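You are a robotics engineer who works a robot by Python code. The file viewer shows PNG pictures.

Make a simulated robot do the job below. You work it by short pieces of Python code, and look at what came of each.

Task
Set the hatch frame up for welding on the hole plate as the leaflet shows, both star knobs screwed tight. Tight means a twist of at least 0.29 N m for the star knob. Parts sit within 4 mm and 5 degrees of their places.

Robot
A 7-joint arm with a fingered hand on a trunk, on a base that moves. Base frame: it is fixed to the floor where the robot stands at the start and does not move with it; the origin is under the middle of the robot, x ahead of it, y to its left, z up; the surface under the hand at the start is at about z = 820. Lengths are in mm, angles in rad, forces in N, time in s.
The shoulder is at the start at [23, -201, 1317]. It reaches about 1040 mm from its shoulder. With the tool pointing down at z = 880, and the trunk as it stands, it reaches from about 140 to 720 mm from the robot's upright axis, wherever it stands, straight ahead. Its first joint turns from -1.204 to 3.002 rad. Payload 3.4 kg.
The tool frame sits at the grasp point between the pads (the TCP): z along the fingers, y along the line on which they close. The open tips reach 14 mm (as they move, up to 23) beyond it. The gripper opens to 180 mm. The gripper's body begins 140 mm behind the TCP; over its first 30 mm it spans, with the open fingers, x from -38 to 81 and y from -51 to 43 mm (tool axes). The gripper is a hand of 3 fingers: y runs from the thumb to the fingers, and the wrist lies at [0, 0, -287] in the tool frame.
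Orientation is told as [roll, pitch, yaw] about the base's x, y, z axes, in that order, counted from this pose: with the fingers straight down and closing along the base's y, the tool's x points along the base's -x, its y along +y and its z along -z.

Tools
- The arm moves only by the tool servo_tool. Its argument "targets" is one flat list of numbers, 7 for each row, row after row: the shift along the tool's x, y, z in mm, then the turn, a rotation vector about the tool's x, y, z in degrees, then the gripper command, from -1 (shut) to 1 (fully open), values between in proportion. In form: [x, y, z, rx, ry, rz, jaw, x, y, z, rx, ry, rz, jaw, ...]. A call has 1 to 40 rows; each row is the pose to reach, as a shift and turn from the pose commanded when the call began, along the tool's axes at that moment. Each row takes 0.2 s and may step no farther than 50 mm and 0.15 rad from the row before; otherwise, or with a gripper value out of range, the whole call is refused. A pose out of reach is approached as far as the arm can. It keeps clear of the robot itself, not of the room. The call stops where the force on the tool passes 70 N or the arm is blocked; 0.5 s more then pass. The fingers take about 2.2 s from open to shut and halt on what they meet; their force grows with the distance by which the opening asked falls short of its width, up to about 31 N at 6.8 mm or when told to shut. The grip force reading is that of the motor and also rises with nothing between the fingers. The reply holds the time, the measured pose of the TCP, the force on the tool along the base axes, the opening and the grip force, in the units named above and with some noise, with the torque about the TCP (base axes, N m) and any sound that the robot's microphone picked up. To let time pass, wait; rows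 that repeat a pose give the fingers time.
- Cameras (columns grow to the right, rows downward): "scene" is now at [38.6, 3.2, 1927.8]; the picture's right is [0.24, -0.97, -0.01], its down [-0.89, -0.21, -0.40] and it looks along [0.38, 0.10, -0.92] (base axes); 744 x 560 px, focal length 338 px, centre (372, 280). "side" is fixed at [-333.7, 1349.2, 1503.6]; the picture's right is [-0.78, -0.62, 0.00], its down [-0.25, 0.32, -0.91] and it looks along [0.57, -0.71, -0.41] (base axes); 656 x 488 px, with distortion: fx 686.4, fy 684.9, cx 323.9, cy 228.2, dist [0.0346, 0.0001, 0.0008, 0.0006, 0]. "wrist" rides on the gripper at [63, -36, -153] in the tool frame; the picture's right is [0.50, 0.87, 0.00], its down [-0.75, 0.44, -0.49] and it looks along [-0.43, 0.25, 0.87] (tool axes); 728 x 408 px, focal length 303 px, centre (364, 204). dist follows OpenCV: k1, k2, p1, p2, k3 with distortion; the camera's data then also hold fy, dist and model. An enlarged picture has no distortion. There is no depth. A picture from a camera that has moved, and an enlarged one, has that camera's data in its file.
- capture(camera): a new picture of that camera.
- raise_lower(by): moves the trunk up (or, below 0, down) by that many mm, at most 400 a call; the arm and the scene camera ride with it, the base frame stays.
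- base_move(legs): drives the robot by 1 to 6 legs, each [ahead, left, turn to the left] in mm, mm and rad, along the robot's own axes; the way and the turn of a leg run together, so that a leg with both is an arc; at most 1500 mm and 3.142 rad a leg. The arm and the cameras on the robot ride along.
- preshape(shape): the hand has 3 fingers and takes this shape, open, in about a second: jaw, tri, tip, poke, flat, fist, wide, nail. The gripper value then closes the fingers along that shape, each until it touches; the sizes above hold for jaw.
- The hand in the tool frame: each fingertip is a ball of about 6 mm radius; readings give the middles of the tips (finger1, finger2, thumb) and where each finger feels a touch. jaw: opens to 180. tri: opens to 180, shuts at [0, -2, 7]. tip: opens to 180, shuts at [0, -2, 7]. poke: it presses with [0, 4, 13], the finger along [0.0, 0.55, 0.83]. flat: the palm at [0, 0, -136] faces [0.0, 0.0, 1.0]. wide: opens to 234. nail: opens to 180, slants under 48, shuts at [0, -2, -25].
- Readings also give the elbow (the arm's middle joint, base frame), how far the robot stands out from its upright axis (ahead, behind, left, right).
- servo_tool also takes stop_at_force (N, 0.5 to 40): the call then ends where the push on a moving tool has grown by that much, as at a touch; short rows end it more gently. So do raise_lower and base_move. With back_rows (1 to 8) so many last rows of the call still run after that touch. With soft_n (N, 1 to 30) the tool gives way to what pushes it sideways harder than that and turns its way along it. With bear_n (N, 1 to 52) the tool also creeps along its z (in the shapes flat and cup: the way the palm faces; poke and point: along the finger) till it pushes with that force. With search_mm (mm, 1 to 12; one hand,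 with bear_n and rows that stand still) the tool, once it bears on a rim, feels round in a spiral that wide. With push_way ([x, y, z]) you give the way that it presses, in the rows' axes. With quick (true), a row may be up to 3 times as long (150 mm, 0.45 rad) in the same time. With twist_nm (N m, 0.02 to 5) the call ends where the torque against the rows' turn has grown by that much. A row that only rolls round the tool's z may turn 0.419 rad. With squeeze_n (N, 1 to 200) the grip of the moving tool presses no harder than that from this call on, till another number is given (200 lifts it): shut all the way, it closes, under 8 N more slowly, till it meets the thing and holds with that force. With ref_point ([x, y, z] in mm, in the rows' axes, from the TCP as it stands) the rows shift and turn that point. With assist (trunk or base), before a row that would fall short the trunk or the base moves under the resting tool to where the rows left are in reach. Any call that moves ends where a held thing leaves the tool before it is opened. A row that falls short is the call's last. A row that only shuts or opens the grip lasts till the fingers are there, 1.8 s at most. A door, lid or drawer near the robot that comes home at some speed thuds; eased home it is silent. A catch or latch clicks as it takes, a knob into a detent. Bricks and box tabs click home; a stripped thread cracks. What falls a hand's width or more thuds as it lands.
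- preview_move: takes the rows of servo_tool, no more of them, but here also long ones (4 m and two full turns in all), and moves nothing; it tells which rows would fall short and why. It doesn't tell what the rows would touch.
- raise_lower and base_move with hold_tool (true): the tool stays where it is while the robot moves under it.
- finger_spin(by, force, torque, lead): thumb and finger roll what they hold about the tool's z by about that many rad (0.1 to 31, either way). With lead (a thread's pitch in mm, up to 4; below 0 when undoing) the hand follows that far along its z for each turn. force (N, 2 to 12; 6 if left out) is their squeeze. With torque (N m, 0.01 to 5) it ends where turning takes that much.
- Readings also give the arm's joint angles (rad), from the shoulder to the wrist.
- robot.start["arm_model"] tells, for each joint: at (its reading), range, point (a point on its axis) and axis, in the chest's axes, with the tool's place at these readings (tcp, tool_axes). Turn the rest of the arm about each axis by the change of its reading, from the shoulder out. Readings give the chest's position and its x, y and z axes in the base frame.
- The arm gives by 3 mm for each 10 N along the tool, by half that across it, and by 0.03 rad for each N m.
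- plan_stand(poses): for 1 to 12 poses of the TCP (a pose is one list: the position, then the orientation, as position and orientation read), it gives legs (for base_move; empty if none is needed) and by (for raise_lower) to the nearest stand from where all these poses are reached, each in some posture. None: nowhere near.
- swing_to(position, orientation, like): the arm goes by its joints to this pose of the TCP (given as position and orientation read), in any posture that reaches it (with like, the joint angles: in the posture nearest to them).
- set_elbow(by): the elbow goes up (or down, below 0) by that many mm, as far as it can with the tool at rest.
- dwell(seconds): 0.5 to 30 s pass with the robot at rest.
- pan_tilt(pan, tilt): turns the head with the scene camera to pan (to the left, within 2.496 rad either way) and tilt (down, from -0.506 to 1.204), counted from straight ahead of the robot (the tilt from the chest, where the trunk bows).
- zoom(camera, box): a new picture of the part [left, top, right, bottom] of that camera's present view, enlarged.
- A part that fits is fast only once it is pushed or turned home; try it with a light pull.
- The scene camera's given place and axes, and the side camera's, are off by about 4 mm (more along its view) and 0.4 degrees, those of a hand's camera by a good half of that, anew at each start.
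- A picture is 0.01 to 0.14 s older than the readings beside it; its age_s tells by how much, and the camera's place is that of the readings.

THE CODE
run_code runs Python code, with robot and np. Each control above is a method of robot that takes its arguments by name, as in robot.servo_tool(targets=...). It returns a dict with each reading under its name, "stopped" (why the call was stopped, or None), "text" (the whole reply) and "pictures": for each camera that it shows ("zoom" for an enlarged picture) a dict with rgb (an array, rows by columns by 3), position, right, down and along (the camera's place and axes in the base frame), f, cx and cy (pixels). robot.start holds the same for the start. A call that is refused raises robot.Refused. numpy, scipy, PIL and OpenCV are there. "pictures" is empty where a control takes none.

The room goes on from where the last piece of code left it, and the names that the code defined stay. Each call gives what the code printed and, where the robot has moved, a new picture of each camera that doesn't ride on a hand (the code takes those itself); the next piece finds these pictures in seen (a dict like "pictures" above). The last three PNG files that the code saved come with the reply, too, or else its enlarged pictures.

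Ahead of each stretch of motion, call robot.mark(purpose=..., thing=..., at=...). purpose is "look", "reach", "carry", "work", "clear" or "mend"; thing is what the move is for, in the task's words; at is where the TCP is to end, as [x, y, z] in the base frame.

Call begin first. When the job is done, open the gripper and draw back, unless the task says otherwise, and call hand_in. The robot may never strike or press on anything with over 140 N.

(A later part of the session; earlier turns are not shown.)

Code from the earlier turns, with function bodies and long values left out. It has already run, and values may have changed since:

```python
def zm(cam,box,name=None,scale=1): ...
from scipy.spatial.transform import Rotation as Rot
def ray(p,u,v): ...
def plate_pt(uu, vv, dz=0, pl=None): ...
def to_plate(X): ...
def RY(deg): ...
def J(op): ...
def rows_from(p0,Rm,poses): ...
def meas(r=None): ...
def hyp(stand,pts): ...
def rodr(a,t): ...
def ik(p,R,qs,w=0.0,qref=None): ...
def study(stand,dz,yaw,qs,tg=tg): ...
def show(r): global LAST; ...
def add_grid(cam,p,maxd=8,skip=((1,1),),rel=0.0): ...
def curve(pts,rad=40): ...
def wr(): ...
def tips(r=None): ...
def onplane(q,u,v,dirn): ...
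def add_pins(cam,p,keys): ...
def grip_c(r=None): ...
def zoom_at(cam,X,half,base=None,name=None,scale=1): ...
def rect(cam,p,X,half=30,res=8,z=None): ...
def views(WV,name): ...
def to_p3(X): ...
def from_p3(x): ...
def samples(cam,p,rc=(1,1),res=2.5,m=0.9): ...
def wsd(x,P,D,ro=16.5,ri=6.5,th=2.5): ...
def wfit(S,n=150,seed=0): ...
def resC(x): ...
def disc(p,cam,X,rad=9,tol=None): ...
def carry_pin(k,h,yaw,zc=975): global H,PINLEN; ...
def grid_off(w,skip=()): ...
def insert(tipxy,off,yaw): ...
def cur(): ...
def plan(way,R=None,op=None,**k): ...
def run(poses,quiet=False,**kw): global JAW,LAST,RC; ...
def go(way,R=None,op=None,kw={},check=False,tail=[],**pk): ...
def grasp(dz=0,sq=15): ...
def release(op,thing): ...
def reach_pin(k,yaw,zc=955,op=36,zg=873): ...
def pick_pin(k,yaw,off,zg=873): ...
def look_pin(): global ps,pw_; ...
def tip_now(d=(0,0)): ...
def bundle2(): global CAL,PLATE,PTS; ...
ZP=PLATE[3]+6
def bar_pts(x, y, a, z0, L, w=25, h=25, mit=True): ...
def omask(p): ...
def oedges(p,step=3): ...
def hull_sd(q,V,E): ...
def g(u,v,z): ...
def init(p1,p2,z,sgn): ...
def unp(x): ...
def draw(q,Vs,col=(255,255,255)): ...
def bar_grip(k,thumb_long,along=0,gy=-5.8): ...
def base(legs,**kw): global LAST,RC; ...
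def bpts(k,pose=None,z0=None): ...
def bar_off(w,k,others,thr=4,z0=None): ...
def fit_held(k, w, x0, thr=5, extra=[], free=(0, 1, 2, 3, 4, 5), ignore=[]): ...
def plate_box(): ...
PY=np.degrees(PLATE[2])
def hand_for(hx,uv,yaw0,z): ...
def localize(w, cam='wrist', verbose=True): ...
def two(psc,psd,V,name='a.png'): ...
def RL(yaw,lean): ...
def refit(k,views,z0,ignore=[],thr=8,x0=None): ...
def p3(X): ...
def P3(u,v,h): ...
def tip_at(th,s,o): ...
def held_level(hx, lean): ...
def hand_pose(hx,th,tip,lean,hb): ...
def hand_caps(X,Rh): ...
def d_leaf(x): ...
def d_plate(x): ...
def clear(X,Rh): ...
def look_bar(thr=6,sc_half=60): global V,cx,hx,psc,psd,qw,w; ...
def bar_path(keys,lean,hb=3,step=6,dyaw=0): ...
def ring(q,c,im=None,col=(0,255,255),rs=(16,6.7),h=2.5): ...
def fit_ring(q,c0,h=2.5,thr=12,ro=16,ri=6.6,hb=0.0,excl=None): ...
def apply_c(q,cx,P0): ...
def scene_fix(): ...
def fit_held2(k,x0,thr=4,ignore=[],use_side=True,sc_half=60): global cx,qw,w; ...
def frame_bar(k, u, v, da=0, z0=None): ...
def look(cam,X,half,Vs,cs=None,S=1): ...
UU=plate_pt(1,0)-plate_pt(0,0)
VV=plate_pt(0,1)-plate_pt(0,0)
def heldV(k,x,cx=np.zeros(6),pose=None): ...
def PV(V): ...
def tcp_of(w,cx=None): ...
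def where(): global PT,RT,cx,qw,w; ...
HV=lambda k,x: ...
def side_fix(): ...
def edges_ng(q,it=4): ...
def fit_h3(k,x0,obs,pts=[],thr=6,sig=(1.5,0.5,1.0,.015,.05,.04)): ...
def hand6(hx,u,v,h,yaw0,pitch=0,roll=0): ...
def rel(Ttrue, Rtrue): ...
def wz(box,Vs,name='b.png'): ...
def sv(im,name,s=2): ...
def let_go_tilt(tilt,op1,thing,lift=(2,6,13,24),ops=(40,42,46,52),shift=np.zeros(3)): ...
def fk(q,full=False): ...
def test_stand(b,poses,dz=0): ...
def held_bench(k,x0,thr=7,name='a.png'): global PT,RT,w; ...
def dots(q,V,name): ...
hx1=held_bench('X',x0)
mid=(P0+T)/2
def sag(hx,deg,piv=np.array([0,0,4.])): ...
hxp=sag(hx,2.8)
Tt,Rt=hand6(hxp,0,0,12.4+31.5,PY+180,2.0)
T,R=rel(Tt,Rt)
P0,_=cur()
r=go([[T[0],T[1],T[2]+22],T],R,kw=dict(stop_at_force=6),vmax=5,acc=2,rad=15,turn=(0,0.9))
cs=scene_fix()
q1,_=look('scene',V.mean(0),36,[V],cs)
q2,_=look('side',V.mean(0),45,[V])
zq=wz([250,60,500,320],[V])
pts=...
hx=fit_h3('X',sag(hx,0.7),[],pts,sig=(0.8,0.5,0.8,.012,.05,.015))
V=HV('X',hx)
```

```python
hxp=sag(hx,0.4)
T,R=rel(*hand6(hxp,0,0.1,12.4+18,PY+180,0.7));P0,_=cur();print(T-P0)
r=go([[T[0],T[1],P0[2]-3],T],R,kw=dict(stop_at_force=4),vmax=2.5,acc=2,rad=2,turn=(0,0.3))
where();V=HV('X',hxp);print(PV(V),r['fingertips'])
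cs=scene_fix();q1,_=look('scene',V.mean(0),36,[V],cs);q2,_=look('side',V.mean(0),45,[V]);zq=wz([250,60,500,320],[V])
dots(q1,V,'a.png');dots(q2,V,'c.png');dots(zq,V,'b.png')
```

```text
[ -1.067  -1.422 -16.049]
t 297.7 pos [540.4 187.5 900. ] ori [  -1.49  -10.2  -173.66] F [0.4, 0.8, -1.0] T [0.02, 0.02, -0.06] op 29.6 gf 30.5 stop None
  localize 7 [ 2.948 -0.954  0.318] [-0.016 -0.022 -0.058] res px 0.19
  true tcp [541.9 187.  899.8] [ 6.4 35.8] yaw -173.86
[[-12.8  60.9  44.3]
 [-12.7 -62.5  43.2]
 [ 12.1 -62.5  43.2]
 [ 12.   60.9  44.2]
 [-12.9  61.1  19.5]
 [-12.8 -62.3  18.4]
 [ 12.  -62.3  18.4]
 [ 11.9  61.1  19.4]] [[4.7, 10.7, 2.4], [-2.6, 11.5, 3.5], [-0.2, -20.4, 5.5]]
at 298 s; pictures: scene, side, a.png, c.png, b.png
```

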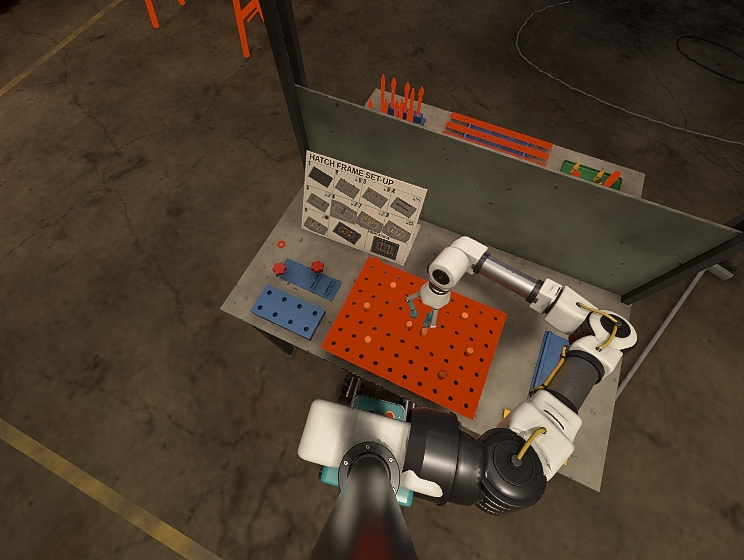

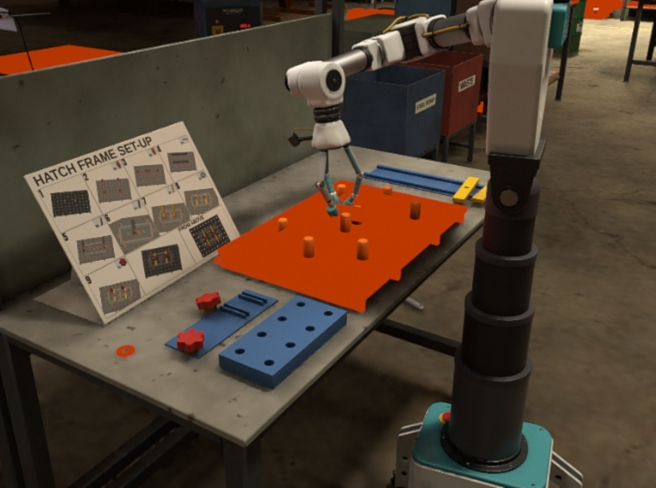

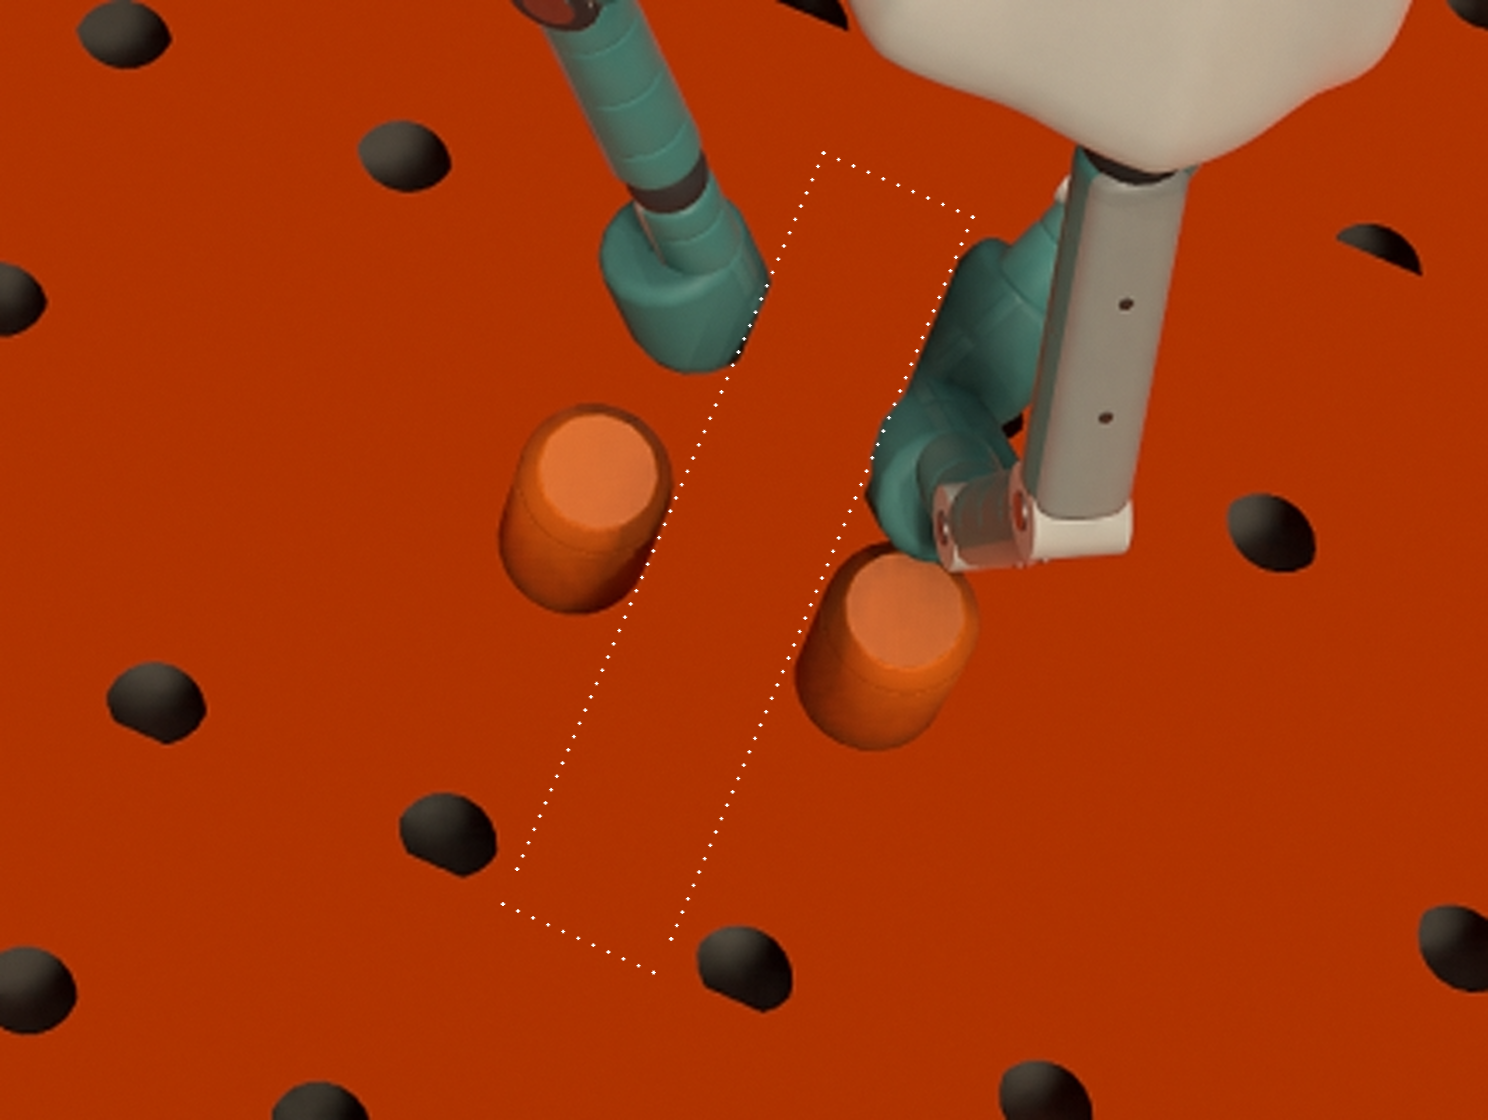

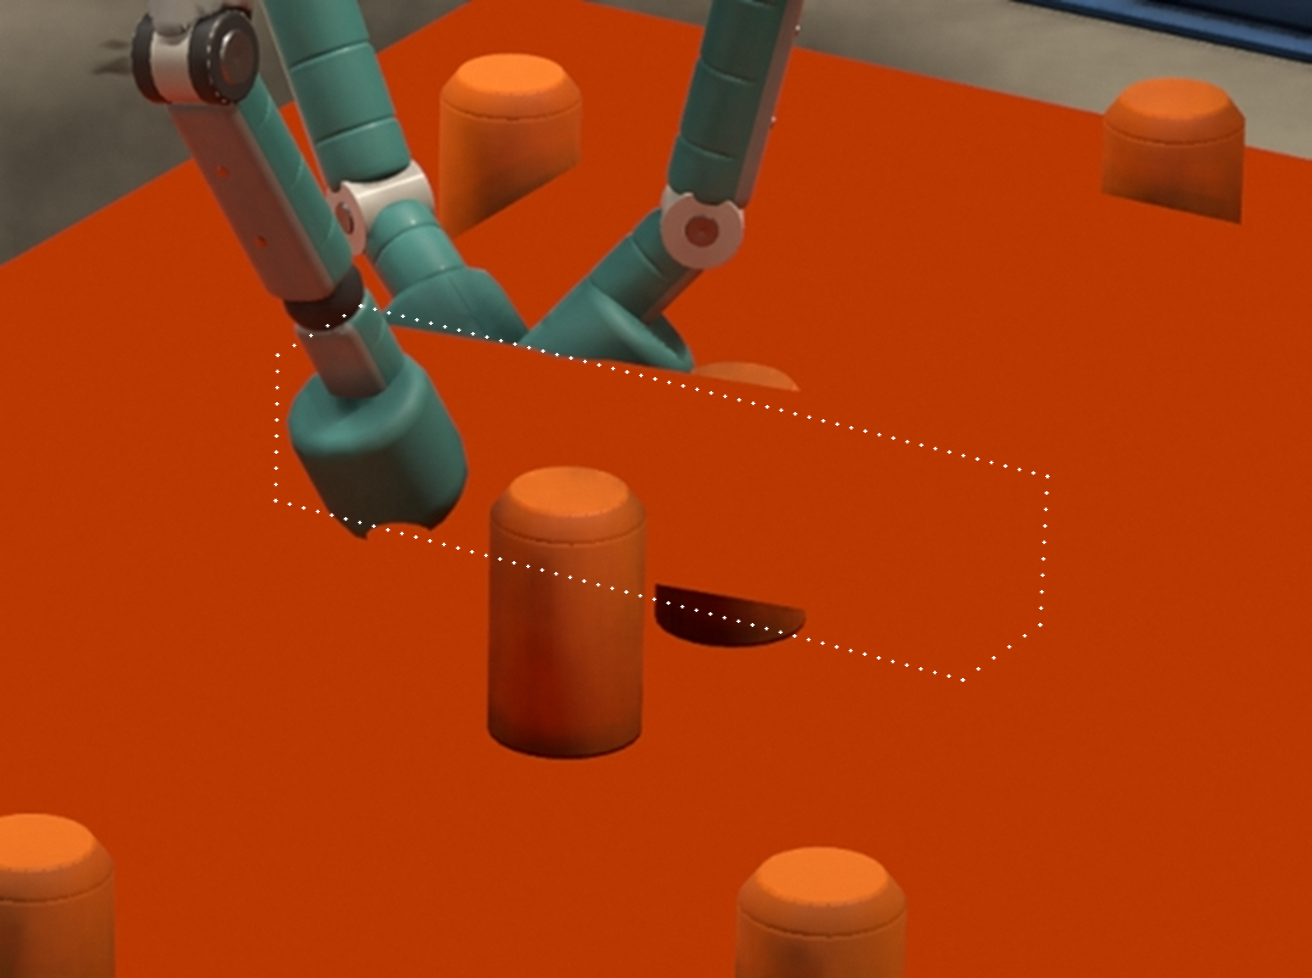

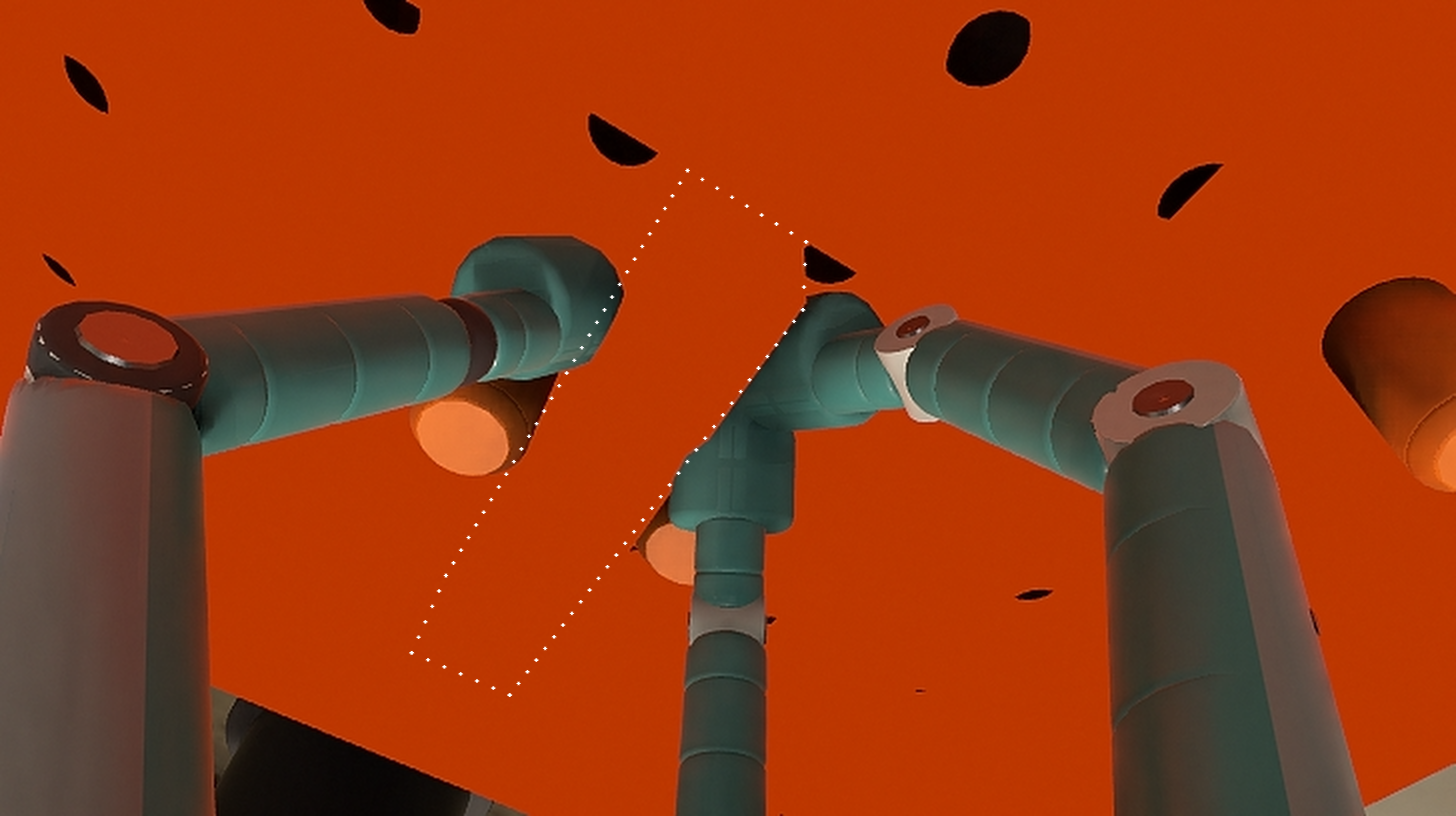

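```python
def ray_h(q,px,uv):
    o=np.array(q['position']);dv=ray(q,*px);X=plate_pt(*uv);t=((X-o)[:2]@dv[:2])/(dv[:2]@dv[:2]);Y=o+t*dv;return to_plate(Y).round(1),(Y[2]-ZP).round(1)
print('stud top rim',ray_h(q2,(200,261),(-75,0)),ray_h(q2,(184,267),(-75,0)))
P0,Rm=cur();g=np.array([0,-5,4.]);Gp=P0+Rm@g;poses=[]
for dv,a in ((1.1,0),(2.1,0),(2.1,1.5),(2.1,3.0)):
    R=Rm@Rot.from_euler('y',a,degrees=True).as_matrix();poses.append((Gp+dv*VV+0.3*UU-R@g,R,-1.0))
r=run(poses,stop_at_force=6)
where();V=HV('X',sag(hx,-3.2));print(PV(V),r['fingertips'])
cs=scene_fix();q1,_=look('scene',V.mean(0),36,[V],cs);q2,_=look('side',V.mean(0),45,[V]);zq=wz([250,60,500,320],[V])
dots(q2,V,'c.png');dots(zq,V,'b.png')
```

```text
stud top rim (array([-75.1,   0.2]), np.float64(52.6)) (array([-77.6,   4.2]), np.float64(50.6))
t 299.1 pos [541.6 187.7 899.6] ori [  -1.38   -7.1  -174.06] F [-2.1, 0.2, -1.9] T [-0.02, -0.01, 0.04] op 29.6 gf 31.1 stop None
  localize 6 [ 0.926 -0.595 -0.361] [0.026 0.022 0.023] res px 0.14
  true tcp [543.6 187.2 898.5] [ 6.4 37.4] yaw -174.12
[[-12.7  62.9  42.8]
 [-13.1 -60.5  42.7]
 [ 11.7 -60.6  42.6]
 [ 12.1  62.8  42.7]
 [-12.8  62.9  18. ]
 [-13.2 -60.5  17.9]
 [ 11.6 -60.6  17.8]
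 [ 12.   62.8  17.9]] [[4.7, 10.7, 2.4], [-2.6, 11.5, 3.5], [-0.2, -20.4, 5.5]]
at 299 s; pictures: scene, side, c.png, b.png
```

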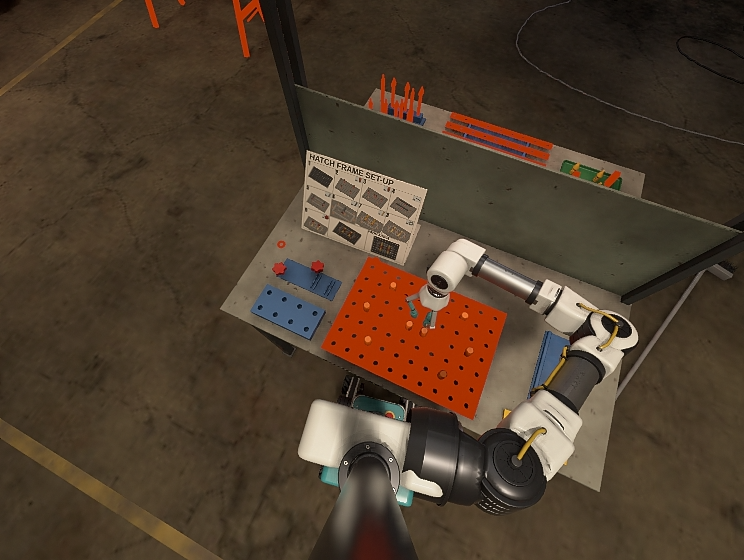

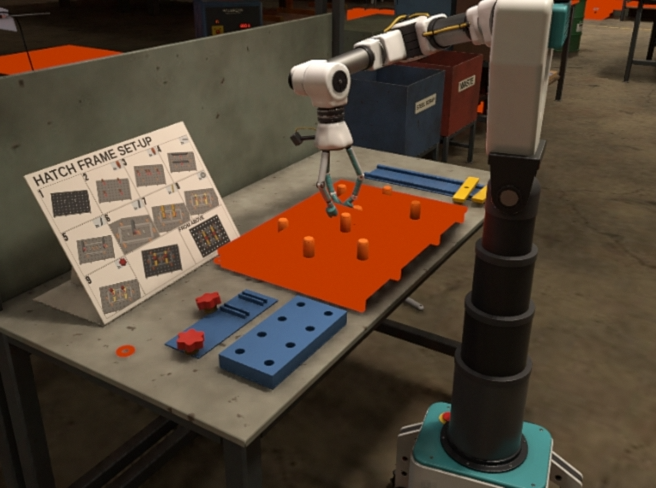

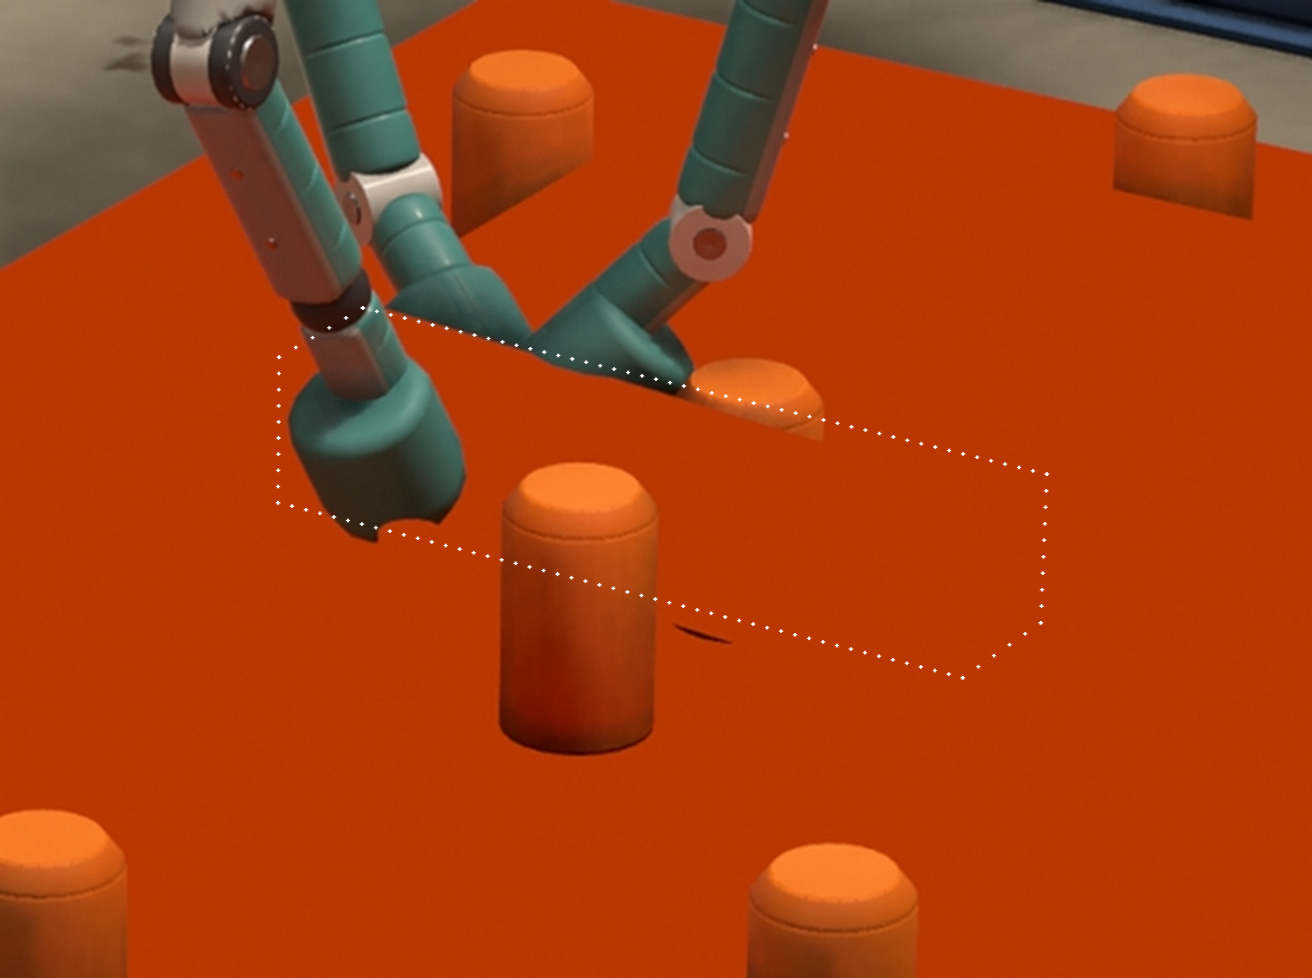

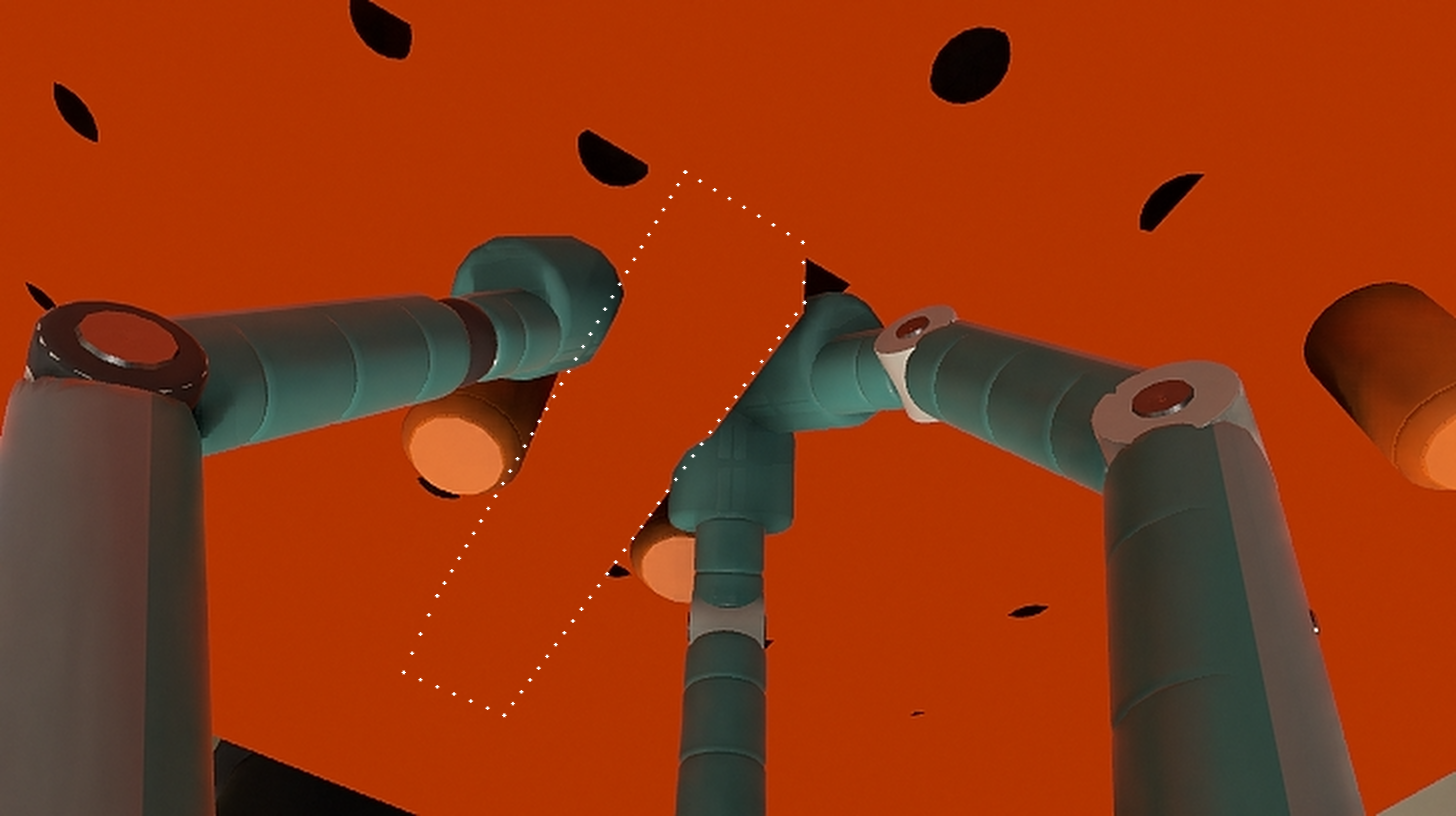

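```python
P0,Rm=cur();Gp=P0+Rm@g;poses=[]
robot.mark(purpose='clear',thing='cross bar',at=[float(P0[0]),float(P0[1]),965.])
for dv,dz,a,op in ((0,0.3,-1.2,10),(0,1,-2.5,24),(0.6,1.8,-3,31),(1.2,2.6,-3,34),(1.8,3.4,-3,37),(2.2,4.2,-3,40),(2.4,6,-3,42),(2.4,9,-3,44)):
    R=Rm@Rot.from_euler('y',a,degrees=True).as_matrix();poses.append((Gp+dv*VV+[0,0,dz]-R@g,R,J(op)))
r=run(poses);print(r['fingertips'],r.get('touch'))
where();V=frame_bar('cross',0,0)
cs=scene_fix();q1,_=look('scene',V.mean(0),36,[V],cs);q2,_=look('side',V.mean(0),45,[V]);zq=wz([250,60,500,320],[V])
dots(q1,V,'a.png');dots(q2,V,'c.png');dots(zq,V,'b.png')
```

```text
t 301.3 pos [544.7 188.1 908.5] ori [  -1.49  -10.26 -174.01] F [0.3, 0.3, 0.4] T [0.0, -0.01, -0.02] op 42.9 gf 0.1 stop None
[[23.4, 13.1, 7.7], [-25.2, 14.4, 6.7], [-0.6, -28.4, 8.1]] None
  localize 7 [ 1.757  0.011 -1.627] [ 0.001 -0.021 -0.157] res px 0.11
  true tcp [546.9 187.  907.4] [ 6.9 40.7] yaw -174.21
at 301 s; pictures: scene, side, a.png, c.png, b.png
```

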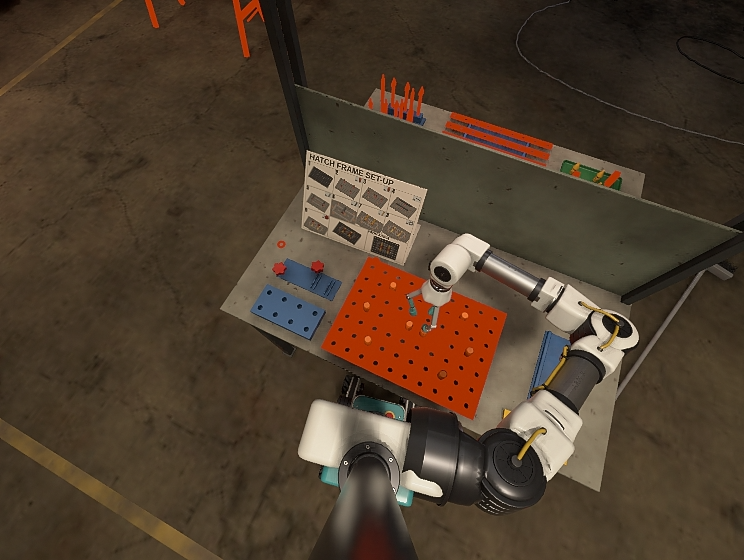

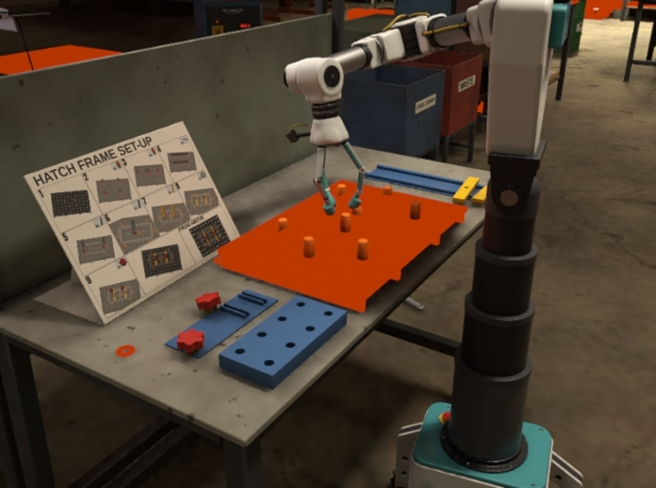

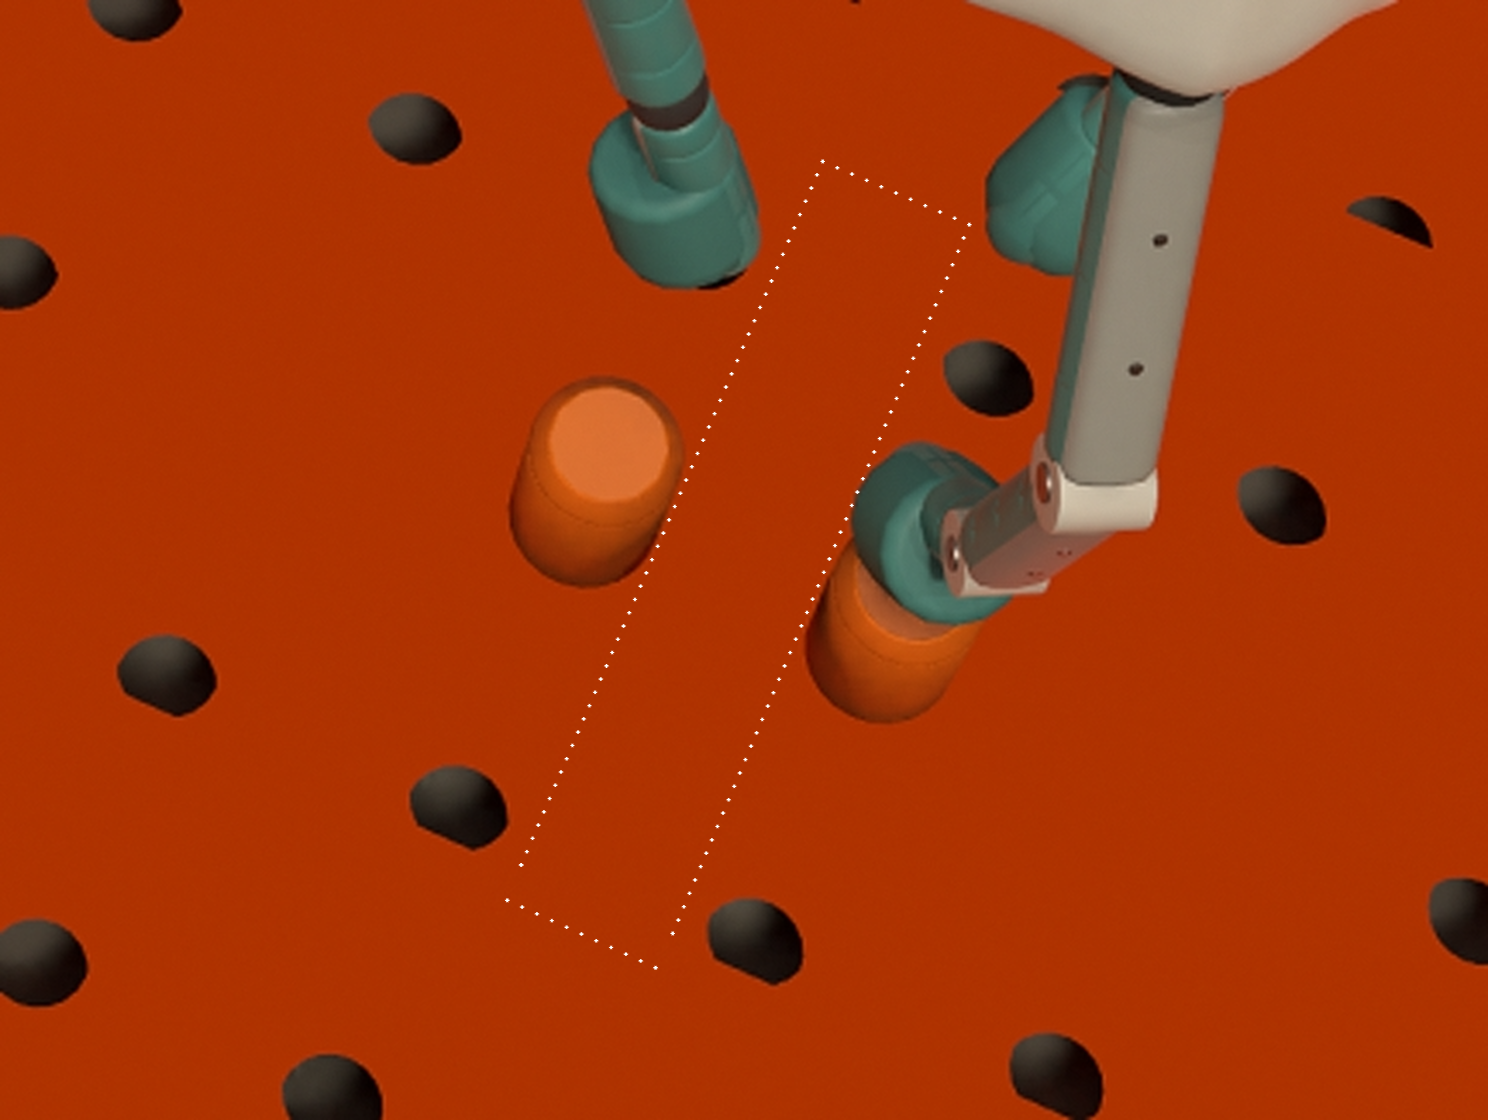

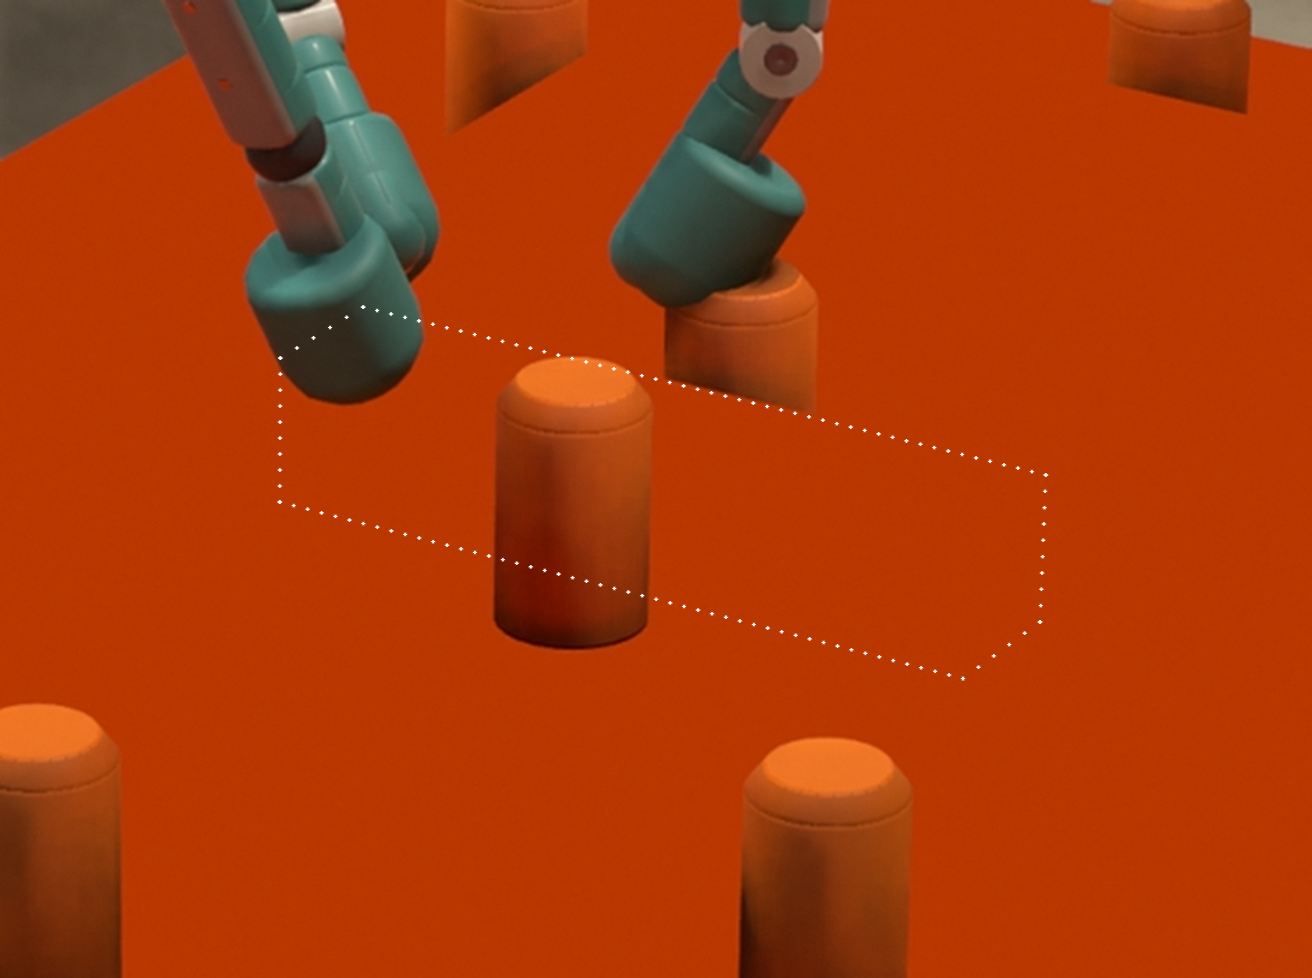

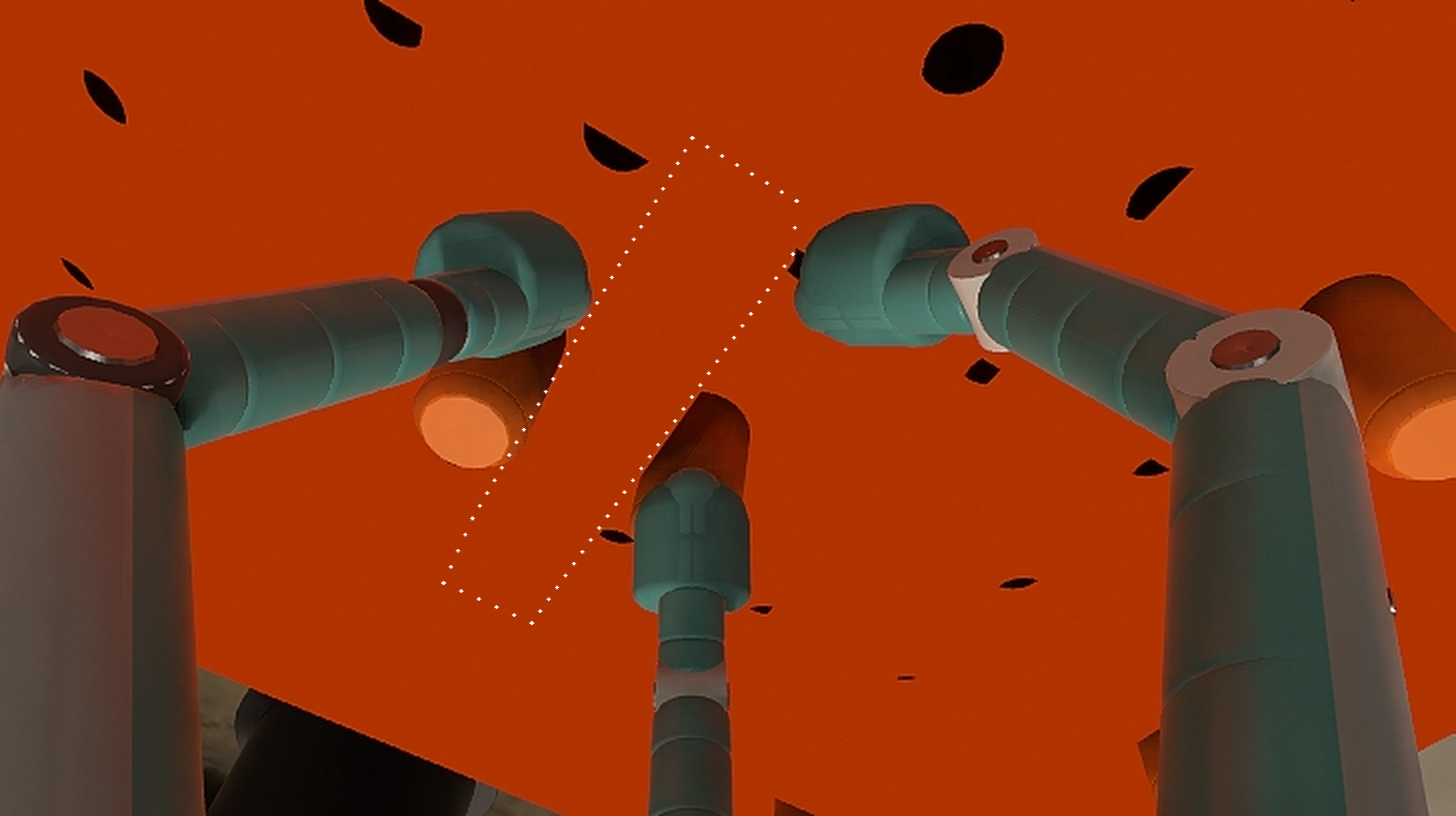

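```python
z=zm('scene',[365,228,410,262],'a.png',2)
z=zm('scene',[326,212,390,260],'c.png',2)
z=zoom_at('side',np.array([415,-260,840]),40,name='b.png',scale=2)
```

```text
at 301 s; pictures: a.png, c.png, b.png
```

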